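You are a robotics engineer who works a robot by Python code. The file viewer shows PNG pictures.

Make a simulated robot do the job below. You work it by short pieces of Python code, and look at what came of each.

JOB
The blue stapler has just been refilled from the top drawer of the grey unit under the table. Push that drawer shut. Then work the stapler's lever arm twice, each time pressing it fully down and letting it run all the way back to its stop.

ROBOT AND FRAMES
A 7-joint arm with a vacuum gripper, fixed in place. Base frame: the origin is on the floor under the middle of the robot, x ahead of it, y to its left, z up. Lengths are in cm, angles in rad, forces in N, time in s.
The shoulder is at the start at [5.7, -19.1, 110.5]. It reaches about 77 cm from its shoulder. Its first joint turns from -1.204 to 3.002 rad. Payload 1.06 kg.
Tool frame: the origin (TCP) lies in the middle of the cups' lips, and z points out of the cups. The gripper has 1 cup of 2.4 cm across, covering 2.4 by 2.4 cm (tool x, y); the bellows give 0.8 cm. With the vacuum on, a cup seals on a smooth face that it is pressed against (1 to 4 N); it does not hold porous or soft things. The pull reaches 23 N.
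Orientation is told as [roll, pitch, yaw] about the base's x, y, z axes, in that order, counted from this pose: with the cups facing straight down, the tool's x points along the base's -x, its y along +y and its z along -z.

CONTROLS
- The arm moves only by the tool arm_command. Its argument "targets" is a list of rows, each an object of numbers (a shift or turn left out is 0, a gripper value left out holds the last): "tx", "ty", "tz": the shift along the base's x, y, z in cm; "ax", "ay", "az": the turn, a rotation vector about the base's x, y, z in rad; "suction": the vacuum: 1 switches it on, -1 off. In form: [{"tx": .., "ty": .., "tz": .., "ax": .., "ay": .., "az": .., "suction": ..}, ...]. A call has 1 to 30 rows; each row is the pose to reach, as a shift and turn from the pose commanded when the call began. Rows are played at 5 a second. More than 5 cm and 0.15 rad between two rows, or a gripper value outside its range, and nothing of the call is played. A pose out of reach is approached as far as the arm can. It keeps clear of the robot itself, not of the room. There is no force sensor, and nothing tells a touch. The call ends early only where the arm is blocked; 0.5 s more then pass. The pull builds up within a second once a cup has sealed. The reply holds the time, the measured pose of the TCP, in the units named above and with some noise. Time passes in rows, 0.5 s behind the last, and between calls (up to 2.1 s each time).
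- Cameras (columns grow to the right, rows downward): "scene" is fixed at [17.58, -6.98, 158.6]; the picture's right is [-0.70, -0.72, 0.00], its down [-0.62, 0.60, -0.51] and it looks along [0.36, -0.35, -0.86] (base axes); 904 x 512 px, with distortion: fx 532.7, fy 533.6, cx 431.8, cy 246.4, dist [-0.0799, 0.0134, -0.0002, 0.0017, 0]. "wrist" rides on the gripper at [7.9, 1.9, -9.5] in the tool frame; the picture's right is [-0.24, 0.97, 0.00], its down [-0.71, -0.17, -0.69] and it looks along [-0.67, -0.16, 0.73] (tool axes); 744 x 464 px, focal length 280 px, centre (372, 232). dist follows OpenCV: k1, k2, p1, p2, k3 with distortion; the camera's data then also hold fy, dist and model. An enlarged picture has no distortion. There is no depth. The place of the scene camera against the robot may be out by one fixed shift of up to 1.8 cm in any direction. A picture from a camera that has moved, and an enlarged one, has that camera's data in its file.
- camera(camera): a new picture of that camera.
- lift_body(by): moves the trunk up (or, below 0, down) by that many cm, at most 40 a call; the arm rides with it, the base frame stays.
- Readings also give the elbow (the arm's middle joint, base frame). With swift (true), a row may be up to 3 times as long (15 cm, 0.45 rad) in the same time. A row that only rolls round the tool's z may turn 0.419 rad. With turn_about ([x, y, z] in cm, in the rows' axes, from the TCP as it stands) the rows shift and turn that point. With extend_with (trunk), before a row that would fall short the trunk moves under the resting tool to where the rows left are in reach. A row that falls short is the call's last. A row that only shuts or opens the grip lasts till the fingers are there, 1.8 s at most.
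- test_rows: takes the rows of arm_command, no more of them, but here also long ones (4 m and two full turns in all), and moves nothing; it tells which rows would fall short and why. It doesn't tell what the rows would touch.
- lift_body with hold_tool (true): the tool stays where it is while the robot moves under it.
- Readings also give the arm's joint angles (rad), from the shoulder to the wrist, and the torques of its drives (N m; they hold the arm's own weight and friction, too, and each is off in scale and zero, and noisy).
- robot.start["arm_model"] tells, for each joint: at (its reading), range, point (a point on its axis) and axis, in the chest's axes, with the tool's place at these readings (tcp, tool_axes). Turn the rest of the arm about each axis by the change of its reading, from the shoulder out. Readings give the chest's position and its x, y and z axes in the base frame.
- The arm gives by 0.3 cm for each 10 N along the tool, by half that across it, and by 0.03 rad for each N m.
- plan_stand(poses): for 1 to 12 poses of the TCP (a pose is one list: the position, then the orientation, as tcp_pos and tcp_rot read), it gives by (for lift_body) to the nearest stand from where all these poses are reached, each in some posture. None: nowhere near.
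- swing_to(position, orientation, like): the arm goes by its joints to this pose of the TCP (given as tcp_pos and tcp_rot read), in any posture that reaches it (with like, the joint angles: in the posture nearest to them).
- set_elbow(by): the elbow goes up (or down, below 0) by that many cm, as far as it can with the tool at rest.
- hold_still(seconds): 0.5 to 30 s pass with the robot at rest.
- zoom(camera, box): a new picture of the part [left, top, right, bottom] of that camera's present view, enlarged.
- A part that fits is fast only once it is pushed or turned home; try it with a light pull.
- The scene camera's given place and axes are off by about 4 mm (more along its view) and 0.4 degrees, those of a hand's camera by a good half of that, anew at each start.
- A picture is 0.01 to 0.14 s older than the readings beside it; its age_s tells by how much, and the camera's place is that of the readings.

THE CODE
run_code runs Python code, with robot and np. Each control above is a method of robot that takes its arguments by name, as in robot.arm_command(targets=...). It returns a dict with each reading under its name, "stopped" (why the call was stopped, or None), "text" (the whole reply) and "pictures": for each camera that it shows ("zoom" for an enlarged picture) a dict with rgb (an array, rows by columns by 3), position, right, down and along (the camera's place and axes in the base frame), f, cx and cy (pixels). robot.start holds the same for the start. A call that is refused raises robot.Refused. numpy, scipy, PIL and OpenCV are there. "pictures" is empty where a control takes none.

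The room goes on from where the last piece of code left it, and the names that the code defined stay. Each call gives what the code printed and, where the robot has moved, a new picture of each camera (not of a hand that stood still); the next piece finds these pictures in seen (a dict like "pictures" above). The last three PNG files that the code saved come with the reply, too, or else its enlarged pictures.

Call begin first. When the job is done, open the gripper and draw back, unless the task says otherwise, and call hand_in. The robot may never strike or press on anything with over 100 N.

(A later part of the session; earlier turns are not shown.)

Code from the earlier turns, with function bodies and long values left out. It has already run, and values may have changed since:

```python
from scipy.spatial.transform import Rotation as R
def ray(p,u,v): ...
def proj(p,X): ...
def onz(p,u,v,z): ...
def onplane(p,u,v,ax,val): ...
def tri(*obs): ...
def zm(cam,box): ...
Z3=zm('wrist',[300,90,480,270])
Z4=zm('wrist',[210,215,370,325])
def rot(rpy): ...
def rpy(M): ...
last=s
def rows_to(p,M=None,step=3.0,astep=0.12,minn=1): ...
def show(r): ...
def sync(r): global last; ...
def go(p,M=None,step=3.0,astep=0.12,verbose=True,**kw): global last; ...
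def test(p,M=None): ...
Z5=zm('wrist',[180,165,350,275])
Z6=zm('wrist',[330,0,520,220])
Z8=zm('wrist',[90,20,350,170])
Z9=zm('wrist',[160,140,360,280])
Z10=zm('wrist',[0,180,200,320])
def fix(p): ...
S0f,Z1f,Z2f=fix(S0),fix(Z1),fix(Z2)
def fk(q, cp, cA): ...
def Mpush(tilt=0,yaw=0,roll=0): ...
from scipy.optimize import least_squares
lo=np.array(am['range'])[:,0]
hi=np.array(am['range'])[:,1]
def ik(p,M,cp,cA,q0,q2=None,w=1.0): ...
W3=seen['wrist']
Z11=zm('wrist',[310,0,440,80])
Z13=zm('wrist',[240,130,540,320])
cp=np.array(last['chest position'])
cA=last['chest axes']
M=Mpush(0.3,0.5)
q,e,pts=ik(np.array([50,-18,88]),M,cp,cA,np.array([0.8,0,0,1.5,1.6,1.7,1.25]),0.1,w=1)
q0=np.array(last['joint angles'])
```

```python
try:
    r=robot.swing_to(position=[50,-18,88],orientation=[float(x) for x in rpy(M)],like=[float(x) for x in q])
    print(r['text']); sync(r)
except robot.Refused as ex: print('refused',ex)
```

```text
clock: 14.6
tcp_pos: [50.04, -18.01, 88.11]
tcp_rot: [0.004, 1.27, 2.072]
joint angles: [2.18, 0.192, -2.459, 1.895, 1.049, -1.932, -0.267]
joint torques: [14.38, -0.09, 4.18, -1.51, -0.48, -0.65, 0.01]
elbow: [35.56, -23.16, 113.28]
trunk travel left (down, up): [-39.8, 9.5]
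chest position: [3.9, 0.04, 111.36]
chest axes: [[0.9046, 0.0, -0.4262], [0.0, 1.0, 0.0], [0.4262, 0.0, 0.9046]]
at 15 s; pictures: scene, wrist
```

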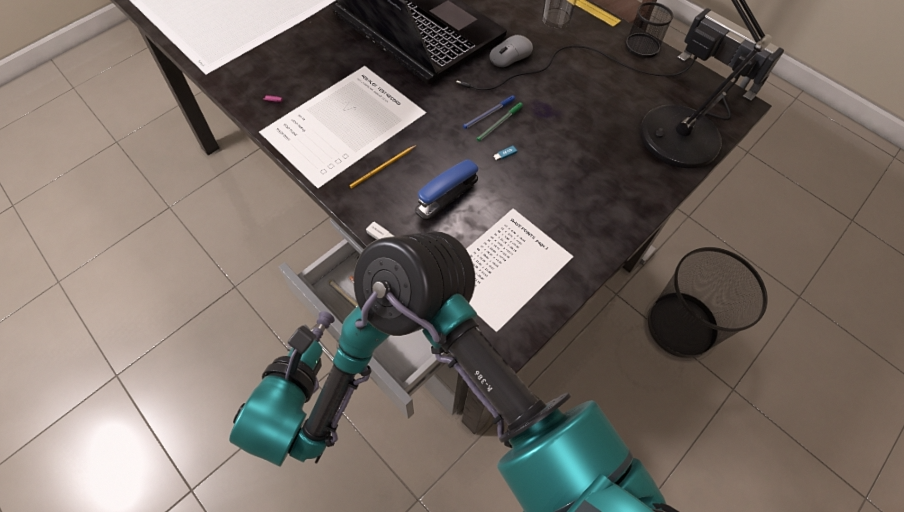

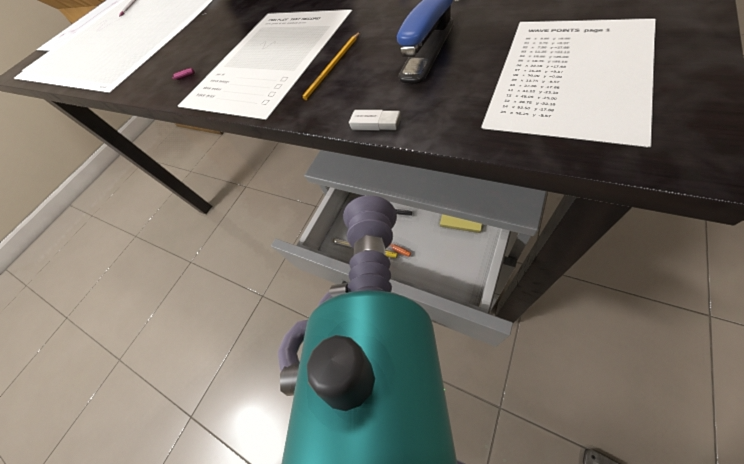

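```python
W4=seen['wrist']
Z14=zm('wrist',[350,0,500,95])
cp=np.array(last['chest position']);cA=last['chest axes']
def ik_e(p,M,cp,cA,q0,ez):
    def f(q):
        a,T,pts=fk(q,cp,cA)
        return np.concatenate([a-p,20*R.from_matrix(T@M.T).as_rotvec(),[0.1*(pts[3][2]-ez)]])
    r=least_squares(f,np.clip(q0,lo+0.021,hi-0.021),bounds=(lo+0.02,hi-0.02),max_nfev=60)
    a,T,pts=fk(r.x,cp,cA)
    return r.x,np.linalg.norm(r.fun[:6]),pts
q=np.array(last['joint angles'])
M=Mpush(0.3,0.95);p=np.array([58,-18,90])
for ez in [113,108,103,98,93,88,85]:
    q,e,pts=ik_e(p,M,cp,cA,q,ez);print(q,round(e,2),pts[3],pts[5])
test(p,M)
```

```text
[ 2.18  0.38 -2.47  1.83  0.47 -1.63 -0.64] 0.0 [ 34.33 -28.71 113.  ] [43.77 -7.84 95.41]
[ 1.98  0.5  -2.21  1.8   0.29 -1.71 -0.84] 0.0 [ 33.24 -31.48 108.  ] [43.77 -7.84 95.41]
[ 1.77  0.56 -1.94  1.75  0.11 -1.75 -1.04] 0.0 [ 31.71 -32.72 103.  ] [43.77 -7.83 95.41]
[ 1.54  0.56 -1.64  1.71 -0.09 -1.75 -1.25] 0.0 [ 29.78 -32.59  98.  ] [43.77 -7.83 95.41]
[ 1.31  0.49 -1.32  1.66 -0.31 -1.7  -1.47] 0.0 [ 27.41 -30.95  93.  ] [43.77 -7.83 95.41]
[ 1.08  0.34 -0.96  1.6  -0.56 -1.58 -1.72] 0.0 [ 24.37 -27.04  88.  ] [43.77 -7.83 95.41]
[ 0.93  0.16 -0.68  1.57 -0.78 -1.42 -1.91] 0.0 [ 21.78 -22.07  85.  ] [43.77 -7.83 95.41]
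every row is in reach
at 15 s; pictures: scene, wrist, 035_zoom.png
```

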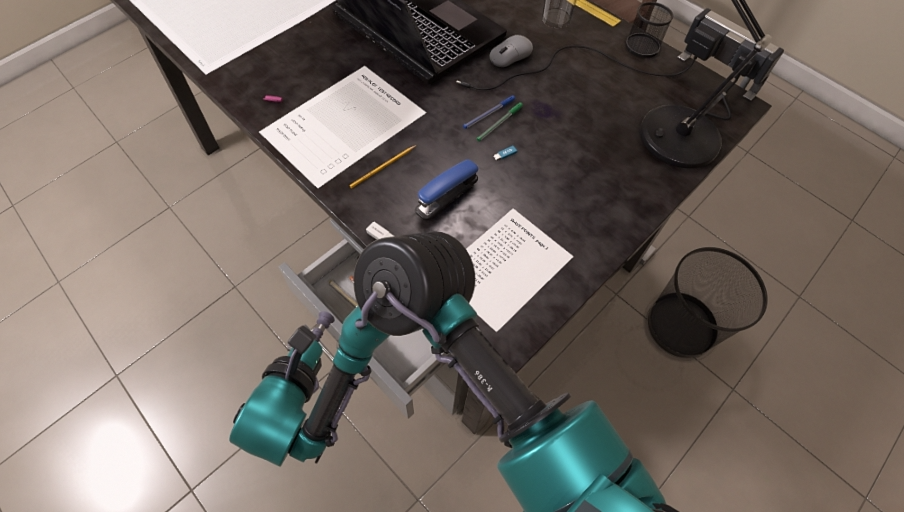

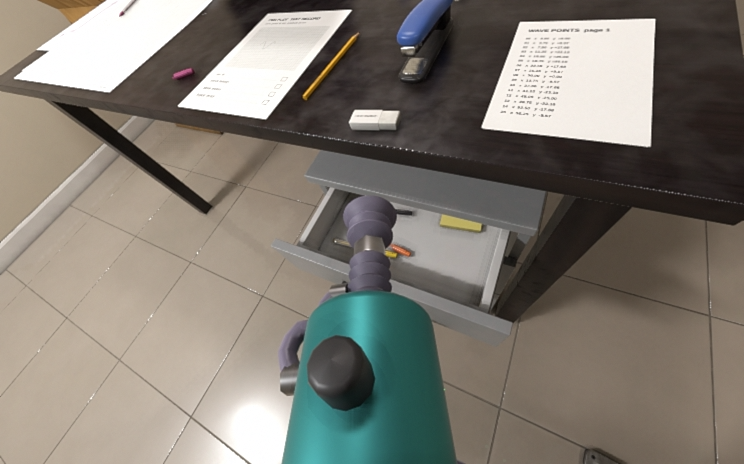

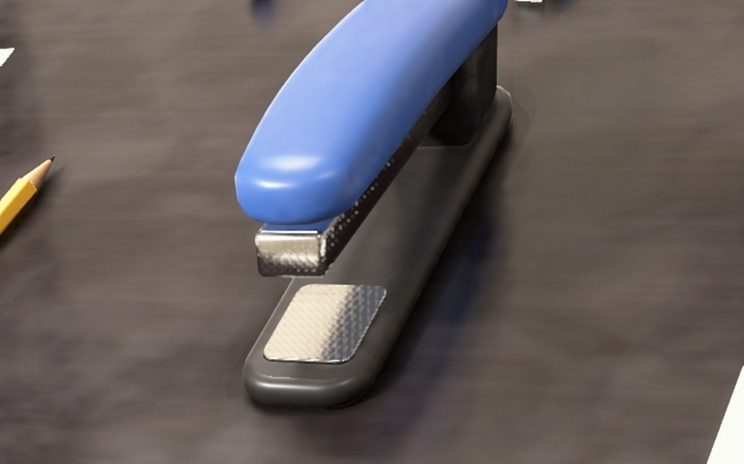

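```python
r=go(p,M)
r=robot.set_elbow(by=-30);print(r['text']);last=r
```

```text
t 15.9 tcp [57.99, -17.9, 89.97] rot [0.001, 1.274, 2.524] q [2.22, 0.347, -2.527, 1.845, 0.508, -1.602, -0.592] tau [15.3, 0.47, 4.14, -1.22, -0.62, -0.42, 0.03] elbow [34.47, -28.08, 113.79] stopped None
clock: 18.4
tcp_pos: [57.94, -17.88, 90.03]
tcp_rot: [-0.001, 1.271, 2.523]
joint angles: [0.951, 0.197, -0.733, 1.571, -0.738, -1.452, -1.874]
joint torques: [12.19, -0.36, 2.53, 5.94, -0.86, 0.28, 0.03]
elbow: [22.38, -23.2, 85.16]
trunk travel left (down, up): [-39.8, 9.5]
chest position: [3.76, 0.0, 111.29]
chest axes: [[0.9048, 0.0, -0.4259], [0.0, 1.0, 0.0001], [0.4259, -0.0001, 0.9048]]
at 18 s; pictures: scene, wrist
```

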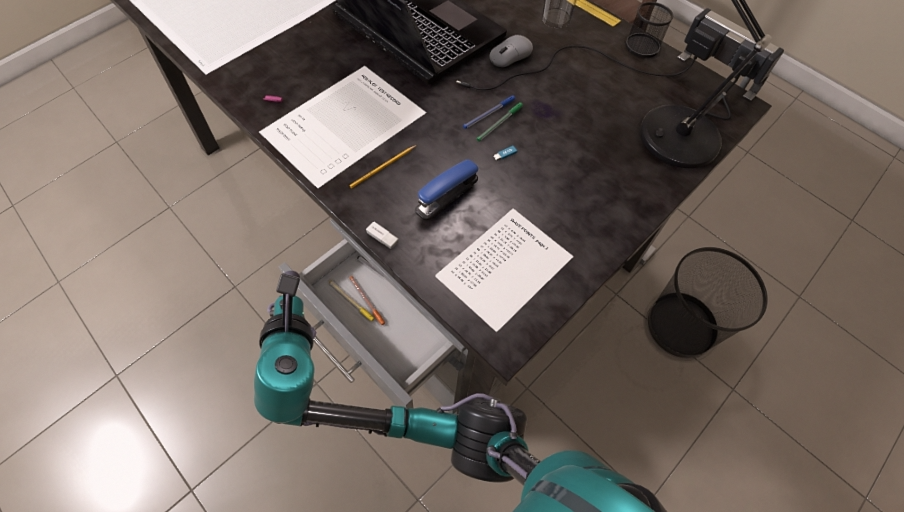

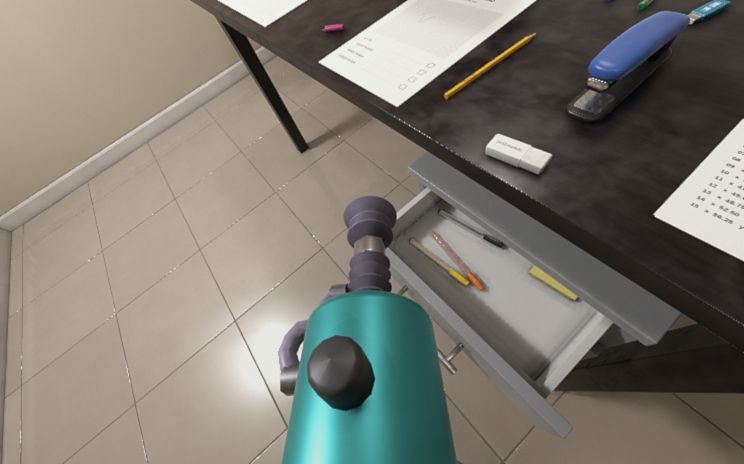

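```python
W5=seen['wrist']
Z15=zm('wrist',[550,0,720,130])
M=Mpush(0.3,0.5)
test([48,-12,88],M)
r=go([48,-12,88],M)
r=robot.set_elbow(by=-3);show(r)
r=robot.lift_body(by=-10);print(r['text']);sync(r)
```

```text
every row is in reach
t 19.6 tcp [47.96, -11.94, 87.89] rot [-0.013, 1.274, 2.058] q [0.817, -0.155, -0.689, 1.429, -1.199, -1.852, -1.742] tau [10.98, -4.76, 0.19, 6.18, -0.63, 0.06, 0.04] elbow [18.63, -12.56, 84.02] stopped None
t 20.1 tcp [47.98, -11.93, 87.9] rot [-0.012, 1.273, 2.059] q [0.817, -0.155, -0.689, 1.428, -1.197, -1.852, -1.742] tau [10.84, -4.48, 0.3, 6.6, -0.69, 0.15, -0.01] elbow [18.63, -12.56, 84.02] stopped None
clock: 21.8
tcp_pos: [47.92, -11.93, 77.96]
tcp_rot: [0.01, 1.272, 2.083]
joint angles: [0.827, -0.26, -0.559, 1.485, -1.384, -1.726, -1.806]
joint torques: [8.78, -5.37, -1.13, 6.2, -0.67, 0.23, 0.03]
elbow: [17.16, -9.93, 73.16]
trunk travel left (down, up): [-29.8, 19.5]
chest position: [5.73, -0.01, 101.72]
chest axes: [[0.8386, 0.0, -0.5447], [0.0, 1.0, 0.0], [0.5447, 0.0, 0.8386]]
at 22 s; pictures: scene, wrist, 041_zoom.png
```

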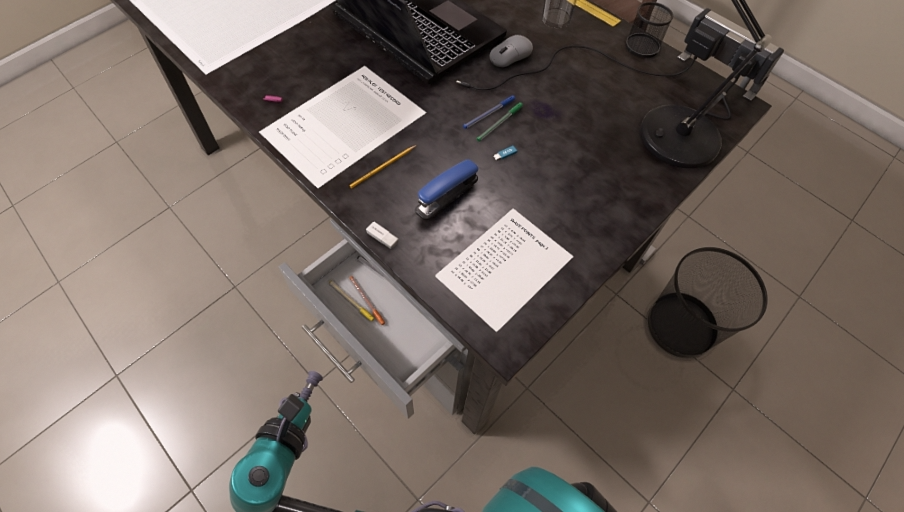

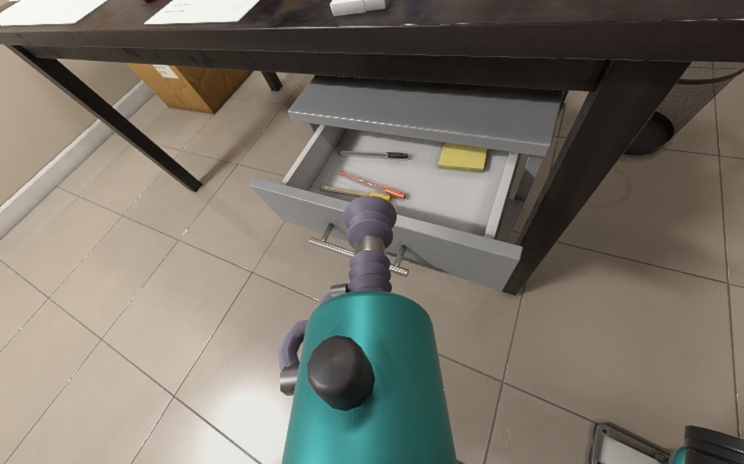

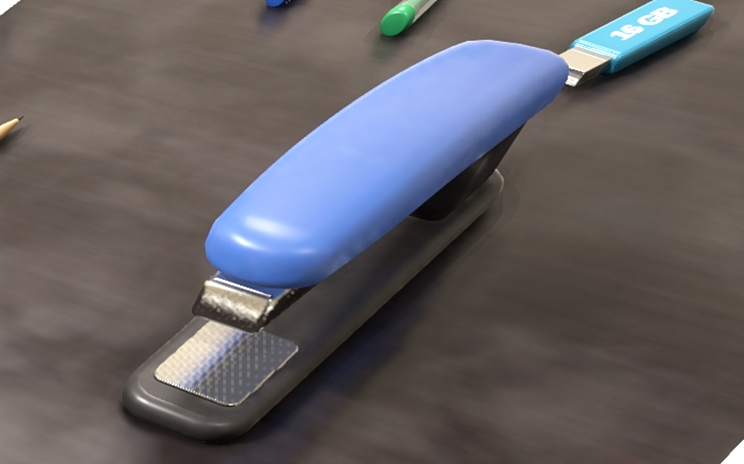

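```python
W6=seen['wrist']
r=robot.lift_body(by=-15);print(r['text']);sync(r)
p_,T_,pts=fk(r['joint angles'],np.array(r['chest position']),r['chest axes']);print(pts)
```

```text
clock: 24.2
tcp_pos: [47.95, -11.86, 62.99]
tcp_rot: [0.008, 1.272, 2.081]
joint angles: [0.806, -0.375, -0.473, 1.607, -1.573, -1.593, -1.852]
joint torques: [6.85, -6.31, -2.19, 5.95, -0.7, 0.2, 0.04]
elbow: [15.46, -7.18, 58.1]
trunk travel left (down, up): [-14.8, 34.5]
chest position: [9.41, -0.0, 86.66]
chest axes: [[0.7467, 0.0, -0.6652], [0.0, 1.0, 0.0], [0.6652, 0.0, 0.7467]]
[[ 10.9  -12.44  85.33]
 [ 10.9  -19.14  85.33]
 [ 11.57 -15.82  76.94]
 [ 15.61  -6.87  58.03]
 [ 23.67  -2.12  57.79]
 [ 39.54   3.39  68.35]
 [ 42.07  -1.22  66.74]]
at 24 s; pictures: scene, wrist
```

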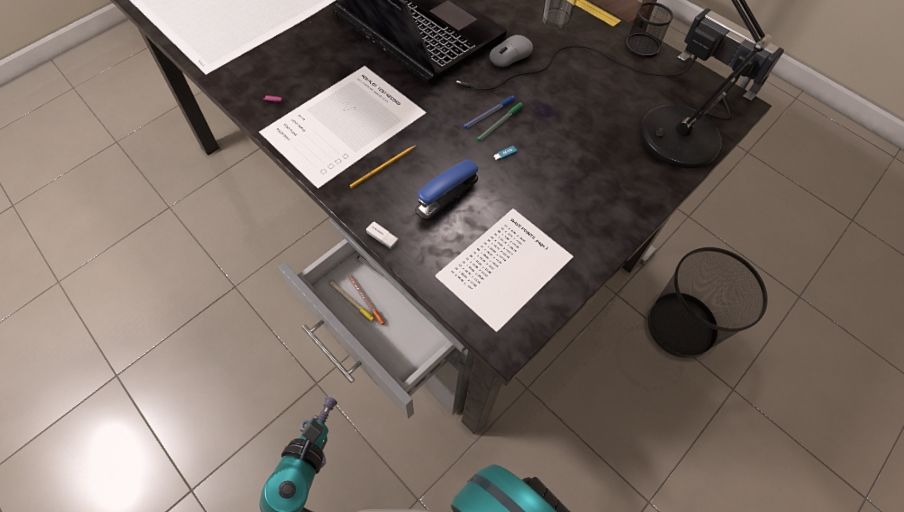

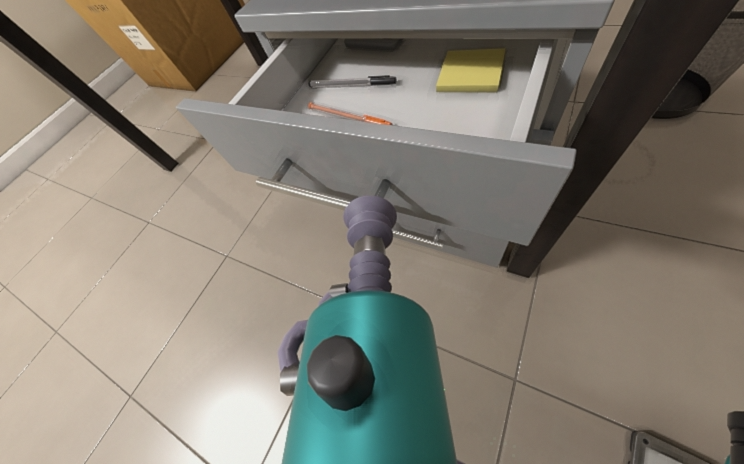

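```python
W7=seen['wrist']
Z16=zm('wrist',[440,0,640,280])
print('fnto',tri((W7,574,168),(Z8,409,147),(Z3,460,93),(Z13,606,386)))
print('fnbo',tri((W7,529,245),(Z8,469,105),(Z3,443,44),(Z13,586,433)))
cp=np.array(last['chest position']);cA=last['chest axes']
q=np.array(last['joint angles'])
M=Mpush(0.25,0.25)
for y in [-18,-22,-30,-38]:
    q,e,pts=ik(np.array([47,y,52.5]),M,cp,cA,q,None);print(q,round(e,2),pts[3],pts[5])
rows=[]
for y in [-18,-22,-30,-38.5]:
    rows.append(rows_to([47,y,52.5],M)[0][-1])
print(robot.test_rows(targets=rows)['text'])
```

```text
fnto (array([ 39.6 , -22.41,  56.98]), array([0.1 , 0.2 , 0.27, 0.21]))
fnbo (array([ 39.62, -22.5 ,  45.58]), array([0.1 , 0.14, 0.23, 0.22]))
[ 0.8  -0.34 -0.23  1.29 -1.63 -1.59 -1.44] 0.01 [15.69 -8.51 57.37] [42.61 -0.81 57.02]
[ 0.78 -0.27 -0.19  1.37 -1.58 -1.53 -1.49] 0.02 [ 15.21 -10.53  56.6 ] [42.62 -4.81 57.01]
[ 0.76 -0.14 -0.09  1.46 -1.47 -1.42 -1.54] 0.19 [ 14.82 -14.63  55.63] [ 42.74 -12.77  56.83]
[ 0.76 -0.01  0.01  1.5  -1.33 -1.31 -1.6 ] 0.0 [ 14.7  -19.    55.27] [ 42.61 -20.82  57.02]
every row is in reach
at 24 s; pictures: scene, wrist, 049_zoom.png
```

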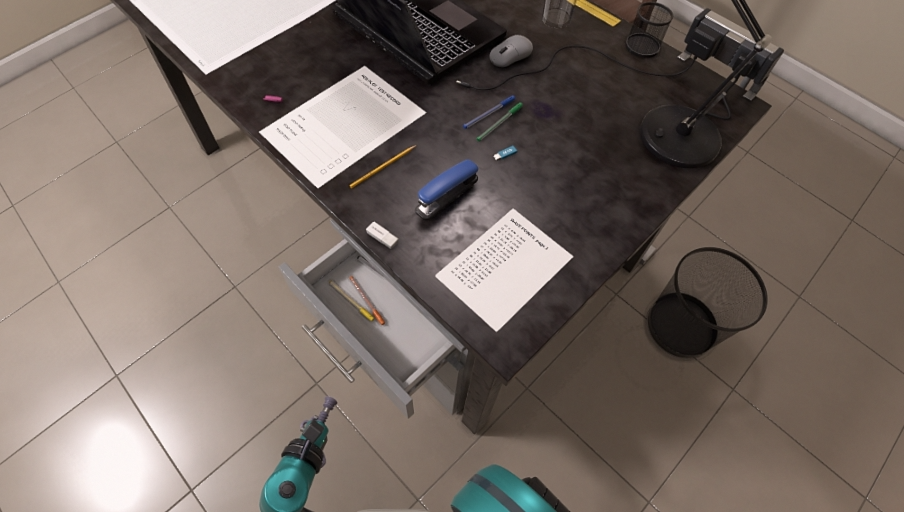

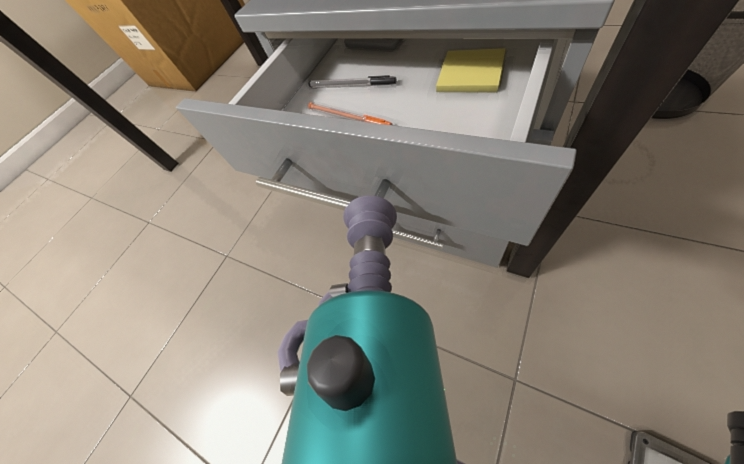

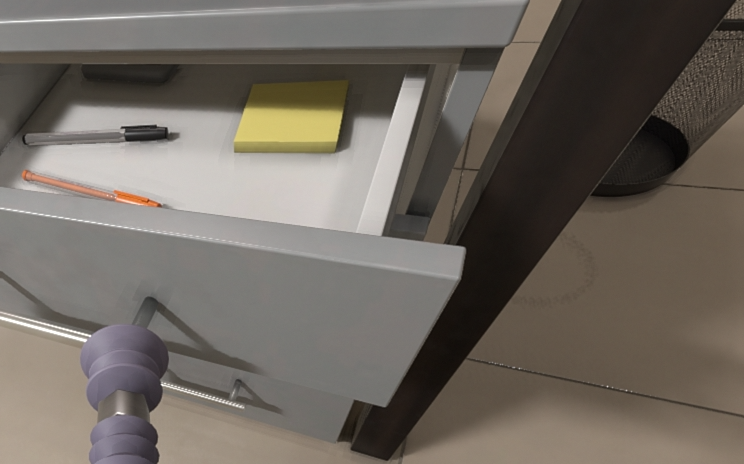

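```python
M=Mpush(0.15,0.12)
rows=[]
for y in [-16,-19.5,-22,-30,-39]:
    rows.append(rows_to([47.5,y,52.5],M)[0][-1])
print(robot.test_rows(targets=rows)['text'])
r=go([47.5,-16,52.5],M,step=2)
r=go([47.5,-19.5,52.5],M,step=1.5)
```

```text
every row is in reach
t 25.9 tcp [47.5, -16.17, 52.37] rot [-0.027, 1.421, 1.659] q [0.958, -0.286, -0.354, 1.038, -1.527, -1.864, -1.297] tau [8.96, -4.83, -1.74, 6.06, -0.77, -0.06, 0.04] elbow [20.1, -9.52, 57.93] stopped None
t 27.0 tcp [47.51, -19.8, 52.4] rot [-0.024, 1.421, 1.668] q [0.925, -0.215, -0.333, 1.134, -1.506, -1.812, -1.346] tau [8.67, -3.87, -1.45, 6.96, -0.77, -0.18, -0.06] elbow [19.11, -11.77, 57.27] stopped None
at 27 s; pictures: scene, wrist
```

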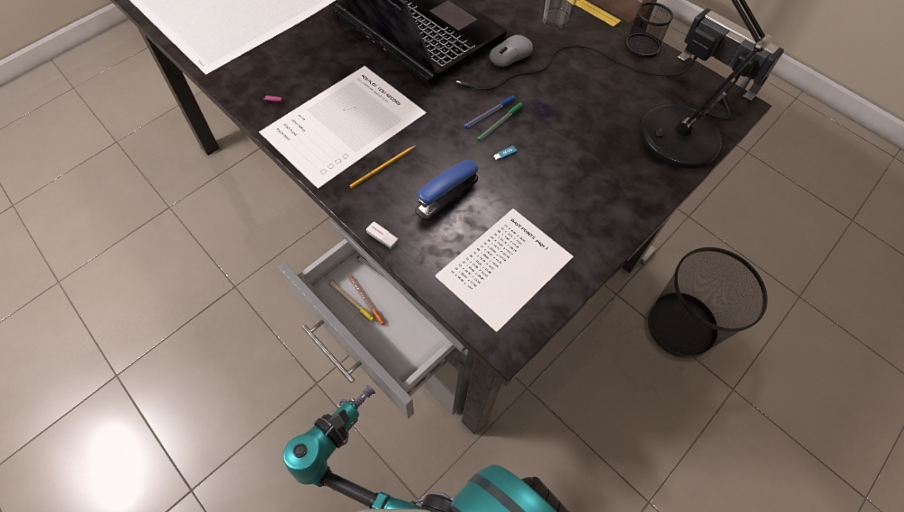

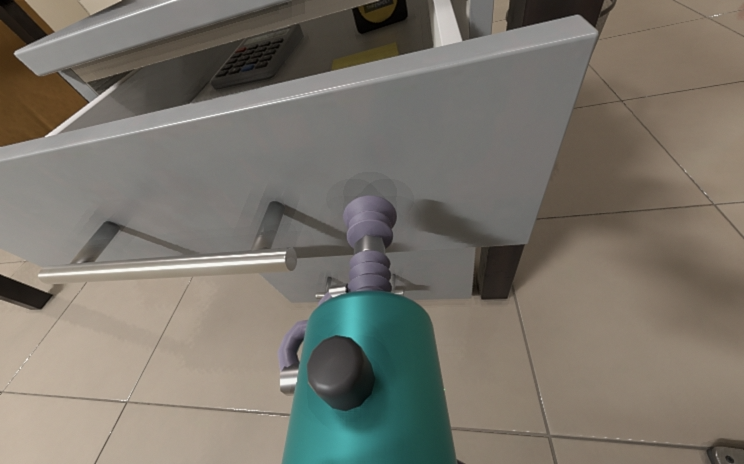

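```python
W8=seen['wrist']
r=go([47.5,-23.5,52.5],M,step=0.5)
r=go([47.5,-30,52.5],M,step=0.6)
```

```text
t 29.0 tcp [47.63, -23.49, 52.39] rot [-0.02, 1.422, 1.67] q [0.899, -0.143, -0.3, 1.211, -1.475, -1.756, -1.381] tau [9.16, -1.13, 0.55, 6.76, -0.73, -0.44, 0.02] elbow [18.62, -14.1, 56.36] stopped None
t 31.6 tcp [47.65, -30.03, 52.37] rot [-0.011, 1.424, 1.679] q [0.869, -0.031, -0.23, 1.292, -1.407, -1.662, -1.419] tau [9.06, 0.95, 1.31, 6.82, -0.68, -0.38, 0.01] elbow [17.85, -17.35, 56.07] stopped None
at 32 s; pictures: scene, wrist
```

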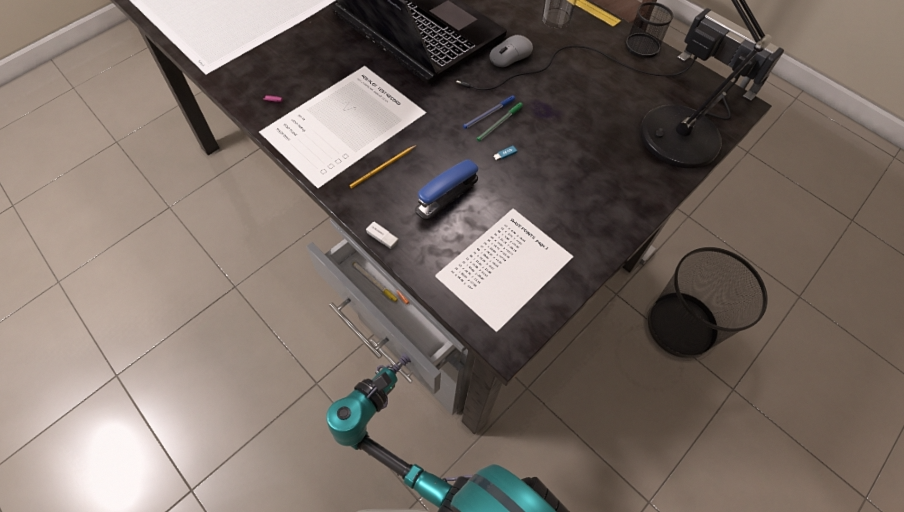

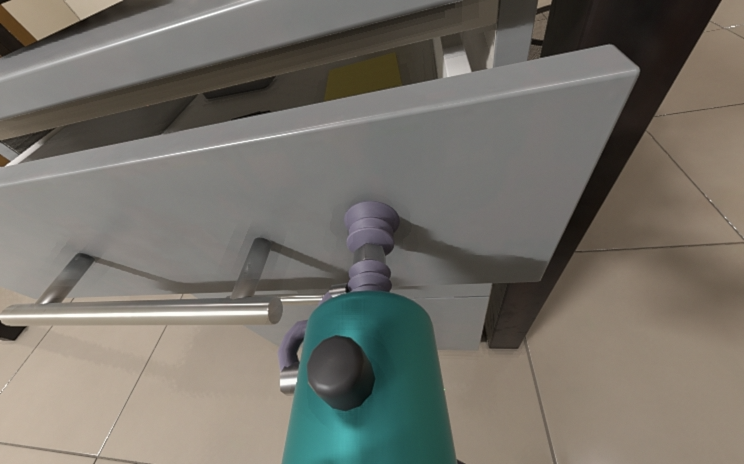

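```python
r=go([47.5,-36.3,52.5],M,step=0.6)
```

```text
t 34.2 tcp [47.57, -36.44, 52.29] rot [-0.021, 1.422, 1.669] q [0.852, 0.075, -0.154, 1.326, -1.328, -1.564, -1.435] tau [8.44, 1.32, 0.45, 7.22, -0.65, -0.01, -0.04] elbow [17.14, -21.11, 55.98] stopped None
at 34 s; pictures: scene, wrist
```

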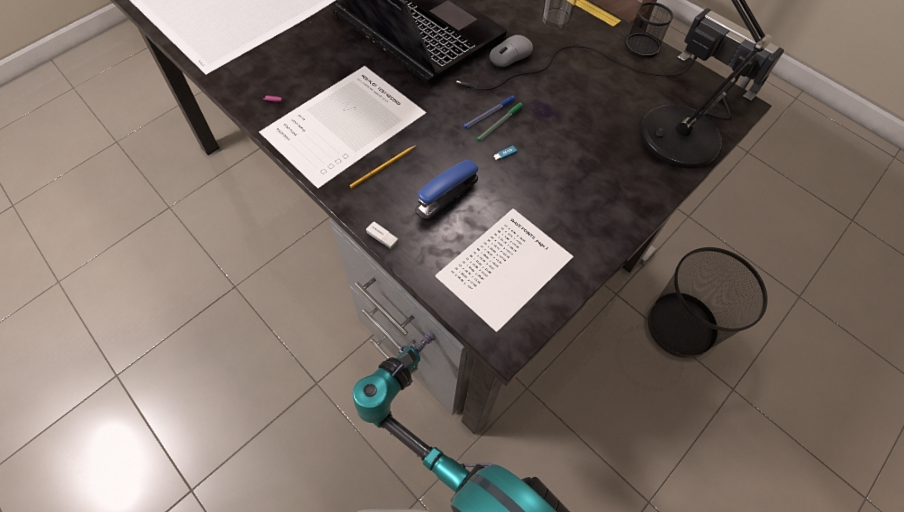

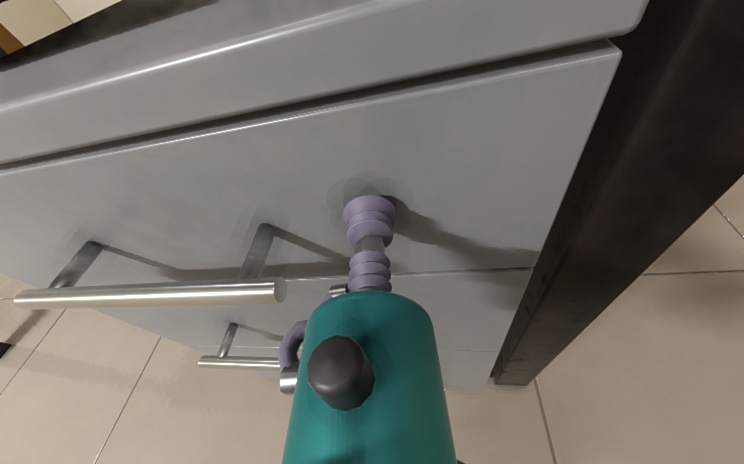

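```python
W9=seen['wrist']
Z17=zm('wrist',[540,0,700,100])
Z18=zm('wrist',[300,170,560,330])
Z19=zm('scene',[320,220,510,430])
for W,uv,hn in [(W8,(597,35),(291,259)),(W9,(620,53),(279,291))]:
    print(onplane(W,*uv,0,39.65),onz(W,*uv,56.9),'handle end',onplane(W,*hn,0,52.3),onz(W,*hn,51.15))
```

```text
[ 39.65 -21.98  57.11] [ 39.41 -22.47  56.9 ] handle end [ 52.3  -19.15  50.47] [ 51.83 -18.7   51.15]
[ 39.65 -37.27  57.02] [ 39.51 -37.51  56.9 ] handle end [ 52.3  -33.8   50.64] [ 51.94 -33.55  51.15]
at 34 s; pictures: 061_zoom.png, 062_zoom.png, 063_zoom.png
```

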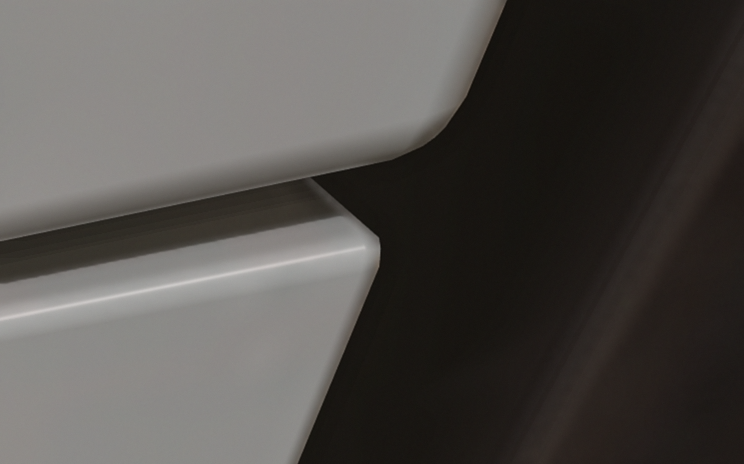

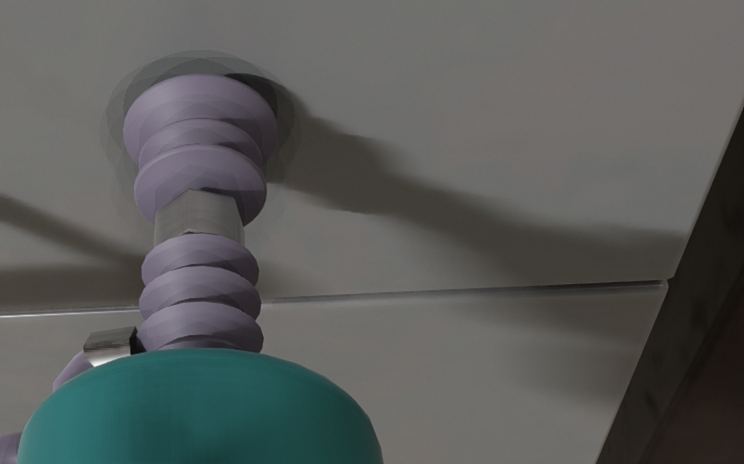

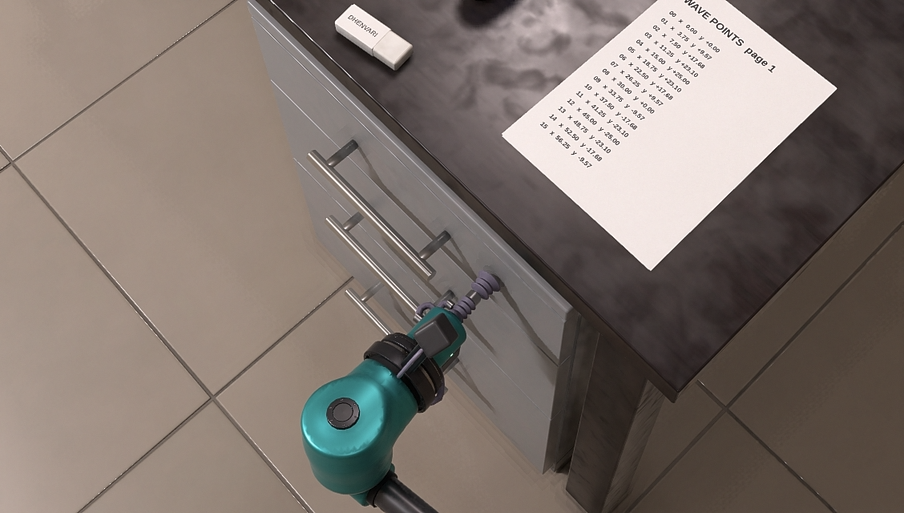

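```python
for y in [-37.2,-37.8,-38.4]:
    r=go([47.5,y,52.5],M,step=0.3)
    Zs=zm('scene',[400,320,480,420])
    print(Zs['rgb'].shape)
```

```text
t 35.2 tcp [47.55, -37.24, 52.46] rot [-0.018, 1.422, 1.672] q [0.85, 0.089, -0.145, 1.328, -1.318, -1.552, -1.436] tau [9.13, 2.87, 1.81, 6.56, -0.69, -0.3, 0.04] elbow [17.1, -21.43, 55.67] stopped None
(513, 904, 3)
t 35.9 tcp [47.51, -37.65, 52.32] rot [-0.014, 1.421, 1.675] q [0.85, 0.096, -0.14, 1.325, -1.312, -1.543, -1.435] tau [9.16, 4.82, 3.52, 6.73, -0.77, -0.78, 0.02] elbow [17.26, -21.4, 55.83] stopped None
(513, 904, 3)
t 36.8 tcp [47.68, -37.67, 52.27] rot [-0.006, 1.425, 1.686] q [0.852, 0.098, -0.14, 1.318, -1.312, -1.541, -1.431] tau [9.7, 9.04, 6.92, 7.45, -0.91, -1.32, 0.04] elbow [17.63, -21.53, 55.9] stopped None
(513, 904, 3)
at 37 s; pictures: scene, wrist, 065_zoom.png, 067_zoom.png, 069_zoom.png
```

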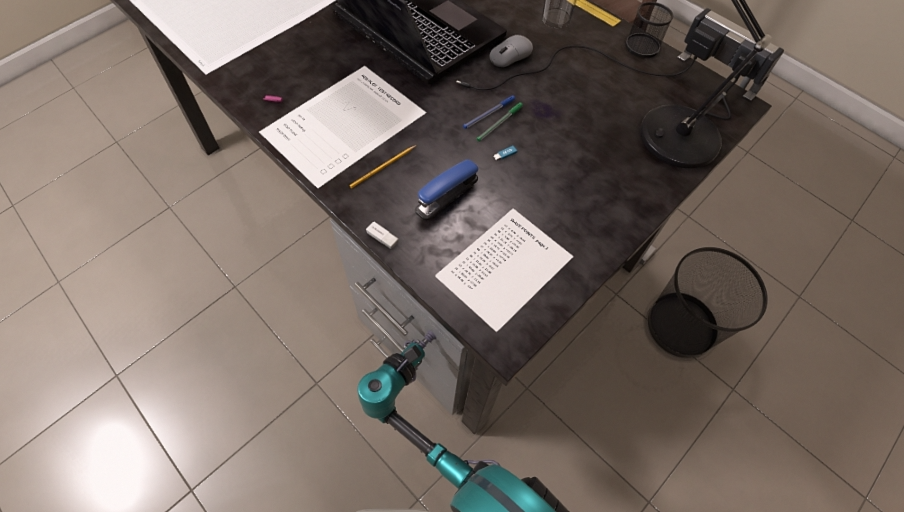

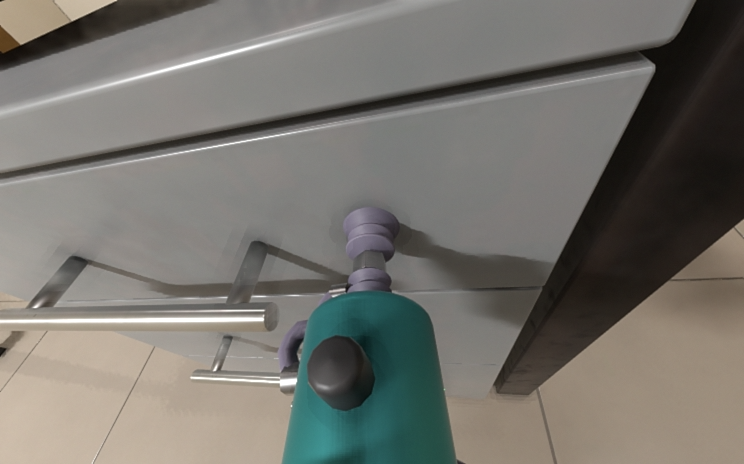

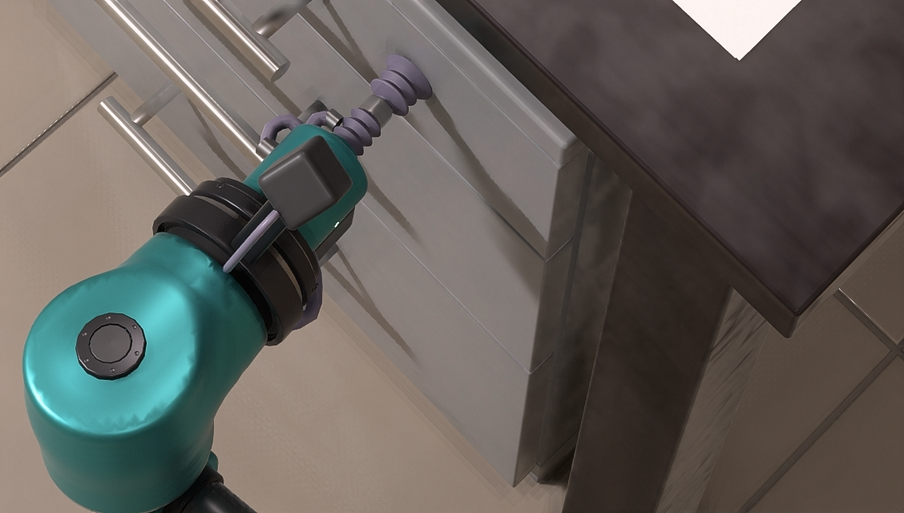

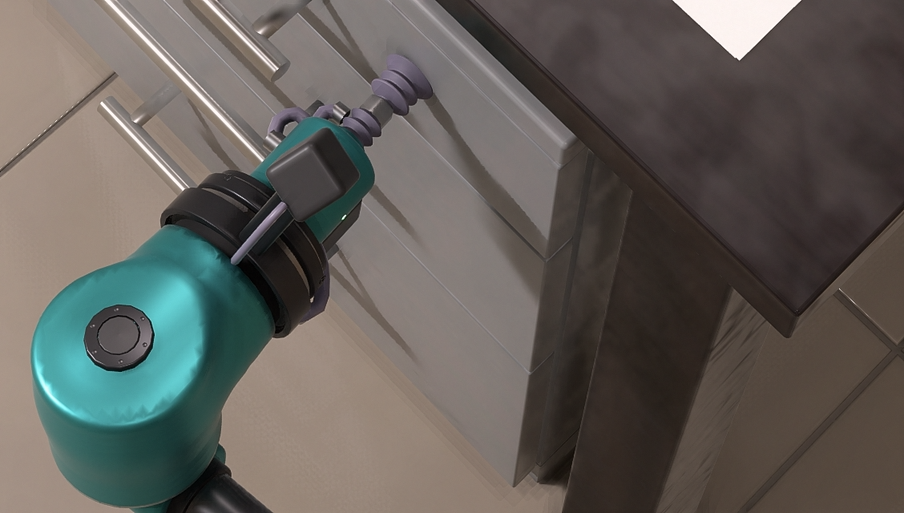

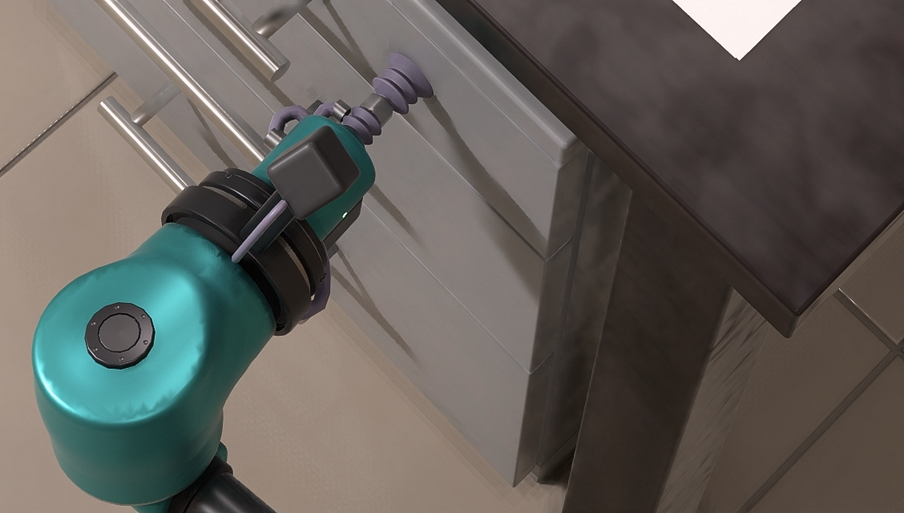

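```python
r=go([47.5,-35,52.5],M,step=0.7)
r=go([47.5,-20,53],M,step=2)
Z20=zm('scene',[320,220,510,430])
W10=r['pictures']['wrist']
r=go([48,-16,63],Mpush(0.3,0.5),step=2)
r=robot.lift_body(by=25);print(r['text']);sync(r)
```

```text
t 38.2 tcp [47.59, -35.2, 52.49] rot [-0.02, 1.423, 1.668] q [0.853, 0.054, -0.169, 1.328, -1.344, -1.583, -1.438] tau [9.07, 0.39, 0.25, 6.69, -0.67, -0.06, 0.0] elbow [17.51, -20.53, 55.81] stopped None
t 40.1 tcp [47.51, -20.27, 52.78] rot [-0.022, 1.421, 1.67] q [0.918, -0.209, -0.326, 1.161, -1.511, -1.805, -1.365] tau [9.05, -4.28, -1.25, 6.82, -0.68, -0.12, -0.02] elbow [19.04, -12.13, 56.83] stopped None
Traceback (most recent call last):
  File "code29", line 5, in <module>
    W10=r['pictures']['wrist']
        ~~~~~~~~~~~~~^^^^^^^^^
KeyError: 'wrist'
at 40 s; pictures: scene, wrist, 073_zoom.png
```

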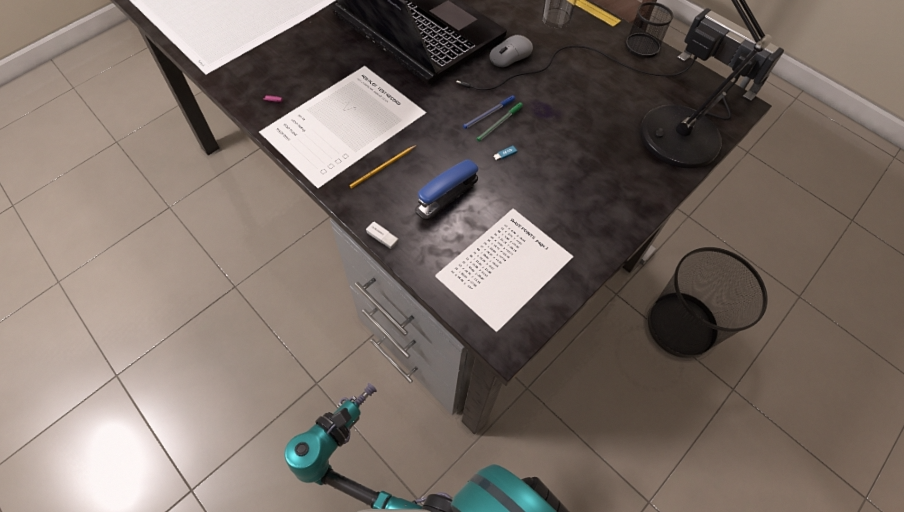

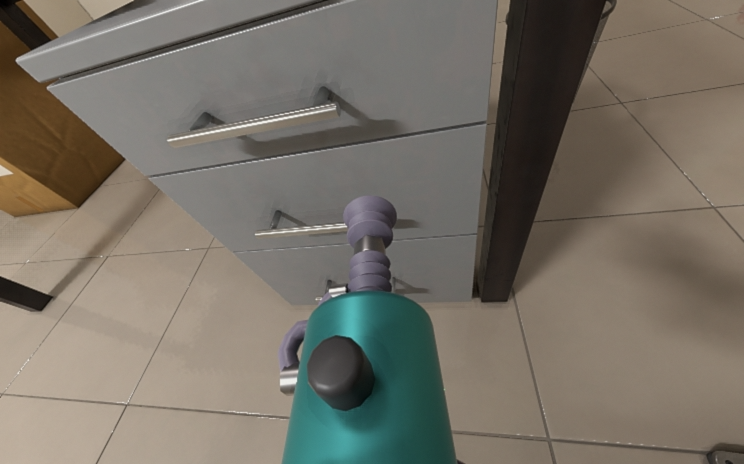

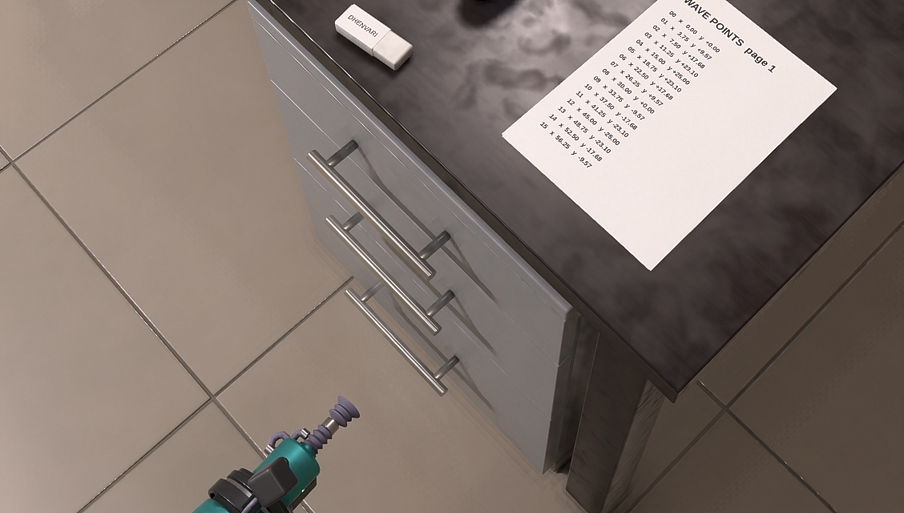

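```python
r=go([48,-16,63],Mpush(0.3,0.5),step=2)
r=robot.lift_body(by=25);print(r['text']);sync(r)
# stapler points
print('mag top-left(+x)',tri((Z11,258,226),(Z14,258,233),(Z15,205,281)))
print('mag top-right(-x)',tri((Z11,326,222),(Z14,321,234),(Z15,272,299),(Z10,402,310)))
print('mag bottom-left',tri((Z11,264,272),(Z14,259,275),(Z15,194,314)))
print('mag bottom-right',tri((Z11,331,266),(Z14,324,274),(Z15,260,331)))
print('anvil c',tri((Z11,340,324),(Z14,324,323),(Z5,597,199),(Z10,424,274),(Z4,550,238)))
print('anvil front-left',tri((Z11,281,364),(Z14,264,359),(Z15,154,377)))
print('anvil front-right',tri((Z11,371,360),(Z14,349,362),(Z15,238,406),(Z5,626,169)))
print('anvil back-right',tri((Z11,404,282),(Z14,387,287),(Z15,299,348),(Z5,547,182)))
```

```text
t 41.7 tcp [47.97, -15.96, 62.88] rot [0.0, 1.267, 2.072] q [0.834, -0.22, -0.503, 1.709, -1.424, -1.649, -1.897] tau [7.61, -5.23, -1.07, 6.51, -0.67, 0.13, -0.02] elbow [16.53, -11.49, 56.65] stopped None
clock: 45.2
tcp_pos: [48.01, -16.11, 87.72]
tcp_rot: [0.003, 1.269, 2.076]
joint angles: [0.677, -0.3, -0.367, 1.518, -1.442, -1.541, -1.868]
joint torques: [10.08, -5.75, -1.69, 6.96, -0.76, 0.16, -0.04]
elbow: [15.16, -9.15, 82.98]
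trunk travel left (down, up): [-39.8, 9.5]
chest position: [3.88, -0.03, 110.93]
chest axes: [[0.9025, 0.0, -0.4307], [0.0, 1.0, 0.0], [0.4307, 0.0, 0.9025]]
mag top-left(+x) (array([ 61.56, -47.21,  78.26]), array([0.17, 0.08, 0.16]))
mag top-right(-x) (array([ 59.62, -46.65,  78.68]), array([0.27, 0.03, 0.09, 0.24]))
mag bottom-left (array([ 61.35, -46.59,  77.6 ]), array([0.11, 0.09, 0.03]))
mag bottom-right (array([ 59.69, -46.94,  77.45]), array([0.07, 0.09, 0.02]))
anvil c (array([ 60.55, -48.62,  75.26]), array([0.2 , 0.16, 0.1 , 0.23, 0.2 ]))
anvil front-left (array([ 61.73, -46.95,  75.05]), array([0.12, 0.07, 0.06]))
anvil front-right (array([ 59.23, -46.89,  75.17]), array([0.15, 0.04, 0.02, 0.15]))
anvil back-right (array([ 59.24, -50.13,  75.14]), array([0.16, 0.07, 0.1 , 0.05]))
at 45 s; pictures: scene, wrist
```

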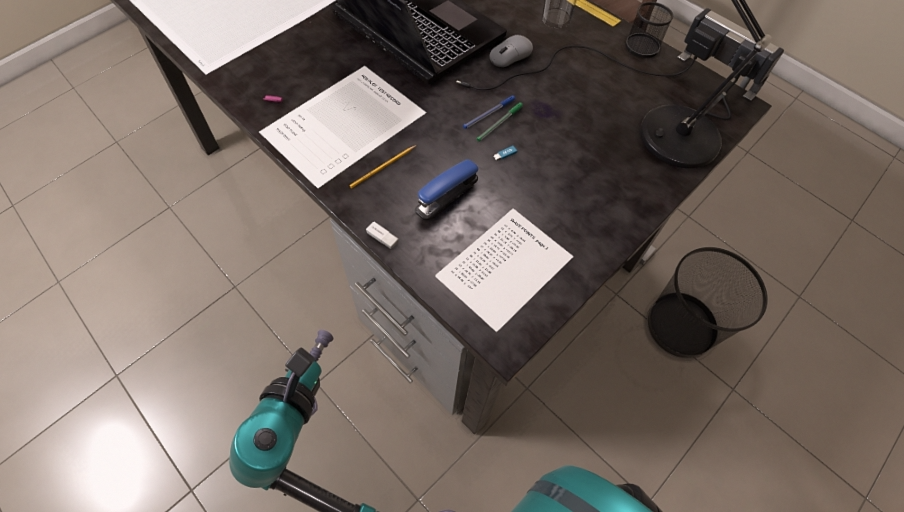

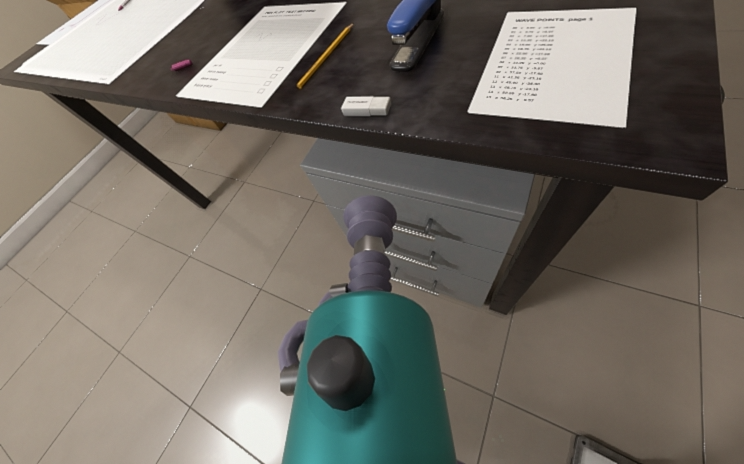

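```python
def chest(dz):
    xs=[-25,-10,0];x=np.interp(dz,xs,[9.41,5.73,3.9]);z=np.interp(dz,xs,[86.66,101.72,111.29]);a=np.interp(dz,xs,[np.arcsin(.6652),np.arcsin(.5447),np.arcsin(.426)])
    return np.array([x,0,z]),[[np.cos(a),0,-np.sin(a)],[0,1,0],[np.sin(a),0,np.cos(a)]]
def Mpress(ty,tx,yaw=-np.pi/2):
    z=np.array([np.tan(tx),-np.tan(ty),-1]);z/=np.linalg.norm(z)
    ax=np.cross([0,0,-1],z);n=np.linalg.norm(ax)
    Rt=R.from_rotvec(ax/n*np.arcsin(n)).as_matrix() if n>1e-6 else np.eye(3)
    return Rt@rot([0,0,yaw])
for dz in [-10,-15,-20]:
    cp,cA=chest(dz)
    for ty,tx in [(0.3,0.1),(0.3,0.2),(0.4,0.1),(0.4,0.2)]:
        M=Mpress(ty,tx)
        out=[]
        for z in [84,76]:
            q,e,pts=ik(np.array([60.5,-49.3,z]),M,cp,cA,np.array([1.9,0.7,-1.4,0.7,-1.5,1.3,-1.2]),0.8,w=0.3)
            out.append((q,round(e,2),pts[3],round(np.linalg.norm(pts[5]-pts[1]),1)))
        print(dz,ty,tx,*out[0],'|',*out[1][1:])
```

```text
-10 0.3 0.1 [ 2.14  0.75 -1.35  0.43 -2.02  1.47 -1.9 ] 0.0 [ 31.4  -37.63 101.09] 57.0 | 0.0 [ 31.94 -36.59  97.29] 57.5
-10 0.3 0.2 [ 2.31  0.84 -1.94  0.61 -1.55  1.26 -1.78] 0.0 [ 29.41 -39.8  103.25] 55.5 | 0.0 [ 30.05 -39.2   98.98] 56.0
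-10 0.4 0.1 [ 2.14  0.77 -1.39  0.53 -2.09  1.47 -1.81] 0.0 [ 31.04 -38.1  101.  ] 56.3 | 0.0 [ 31.53 -37.13  97.1 ] 56.9
-10 0.4 0.2 [ 2.33  0.84 -1.97  0.68 -1.66  1.26 -1.69] 0.0 [ 29.42 -39.74 103.63] 54.9 | 0.0 [ 30.25 -39.02  99.66] 55.5
-15 0.3 0.1 [ 2.25  0.81 -1.24  0.55 -2.13  1.61 -1.89] 0.0 [ 31.35 -39.01  97.64] 56.3 | 0.0 [ 31.35 -39.1   96.55] 56.0
-15 0.3 0.2 [ 2.08  0.87 -0.89  0.75 -2.32  1.63 -1.85] 0.0 [ 29.76 -40.78  94.83] 54.7 | 0.0 [ 29.87 -40.39  99.11] 54.5
-15 0.4 0.1 [ 2.39  0.81 -1.71  0.61 -1.87  1.51 -1.79] 0.0 [ 30.98 -39.13  99.58] 55.5 | 0.0 [ 31.36 -39.03  97.31] 55.4
-15 0.4 0.2 [ 2.02  0.86 -0.79  0.84 -2.47  1.67 -1.83] 0.0 [ 29.8  -40.68  93.72] 54.0 | 0.0 [ 29.8  -40.57  98.39] 53.9
-20 0.3 0.1 [ 2.28  0.8  -0.87  0.63 -2.44  1.8  -1.95] 0.0 [ 32.21 -39.3   93.01] 56.0 | 0.0 [ 31.28 -40.33  88.13] 55.0
-20 0.3 0.2 [ 2.12  0.84 -0.58  0.82 -2.56  1.82 -1.94] 0.0 [ 31.27 -40.45  90.02] 54.5 | 0.0 [ 29.76 -41.5   86.31] 53.5
-20 0.4 0.1 [ 2.26  0.82 -0.92  0.73 -2.47  1.8  -1.9 ] 0.0 [ 31.95 -39.64  92.49] 55.2 | 0.0 [ 30.89 -40.49  94.25] 54.3
-20 0.4 0.2 [ 2.07  0.83 -0.54  0.91 -2.68  1.84 -1.93] 0.0 [ 31.37 -40.31  88.96] 53.7 | 0.0 [ 29.61 -41.65  86.36] 52.8
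at 45 s; pictures: none, as the robot has not moved
```

```python
M=Mpress(0.3,0.4,1.6)
test([52,-20,95],M)
r=go([52,-20,95],M)
r=robot.set_elbow(by=22);show(r);last=r
M=Mpress(0.3,0.2,0.0)
test([50,-30,95],M)
```

```text
every row is in reach
t 47.4 tcp [52.13, -20.08, 95.15] rot [-0.396, 0.287, 1.537] q [1.171, -0.377, 0.037, 1.705, -0.709, -1.967, -1.864] tau [13.82, -2.66, -2.76, 4.26, -0.53, 0.2, 0.03] elbow [26.75, -8.25, 91.47] stopped None
t 47.9 tcp [52.11, -20.08, 95.15] rot [-0.393, 0.288, 1.535] q [1.169, -0.377, 0.035, 1.705, -0.71, -1.967, -1.864] tau [13.32, -2.28, -2.84, 4.55, -0.61, 0.31, -0.01] elbow [26.55, -8.11, 91.55] stopped None
every row is in reach
at 48 s; pictures: scene, wrist
```

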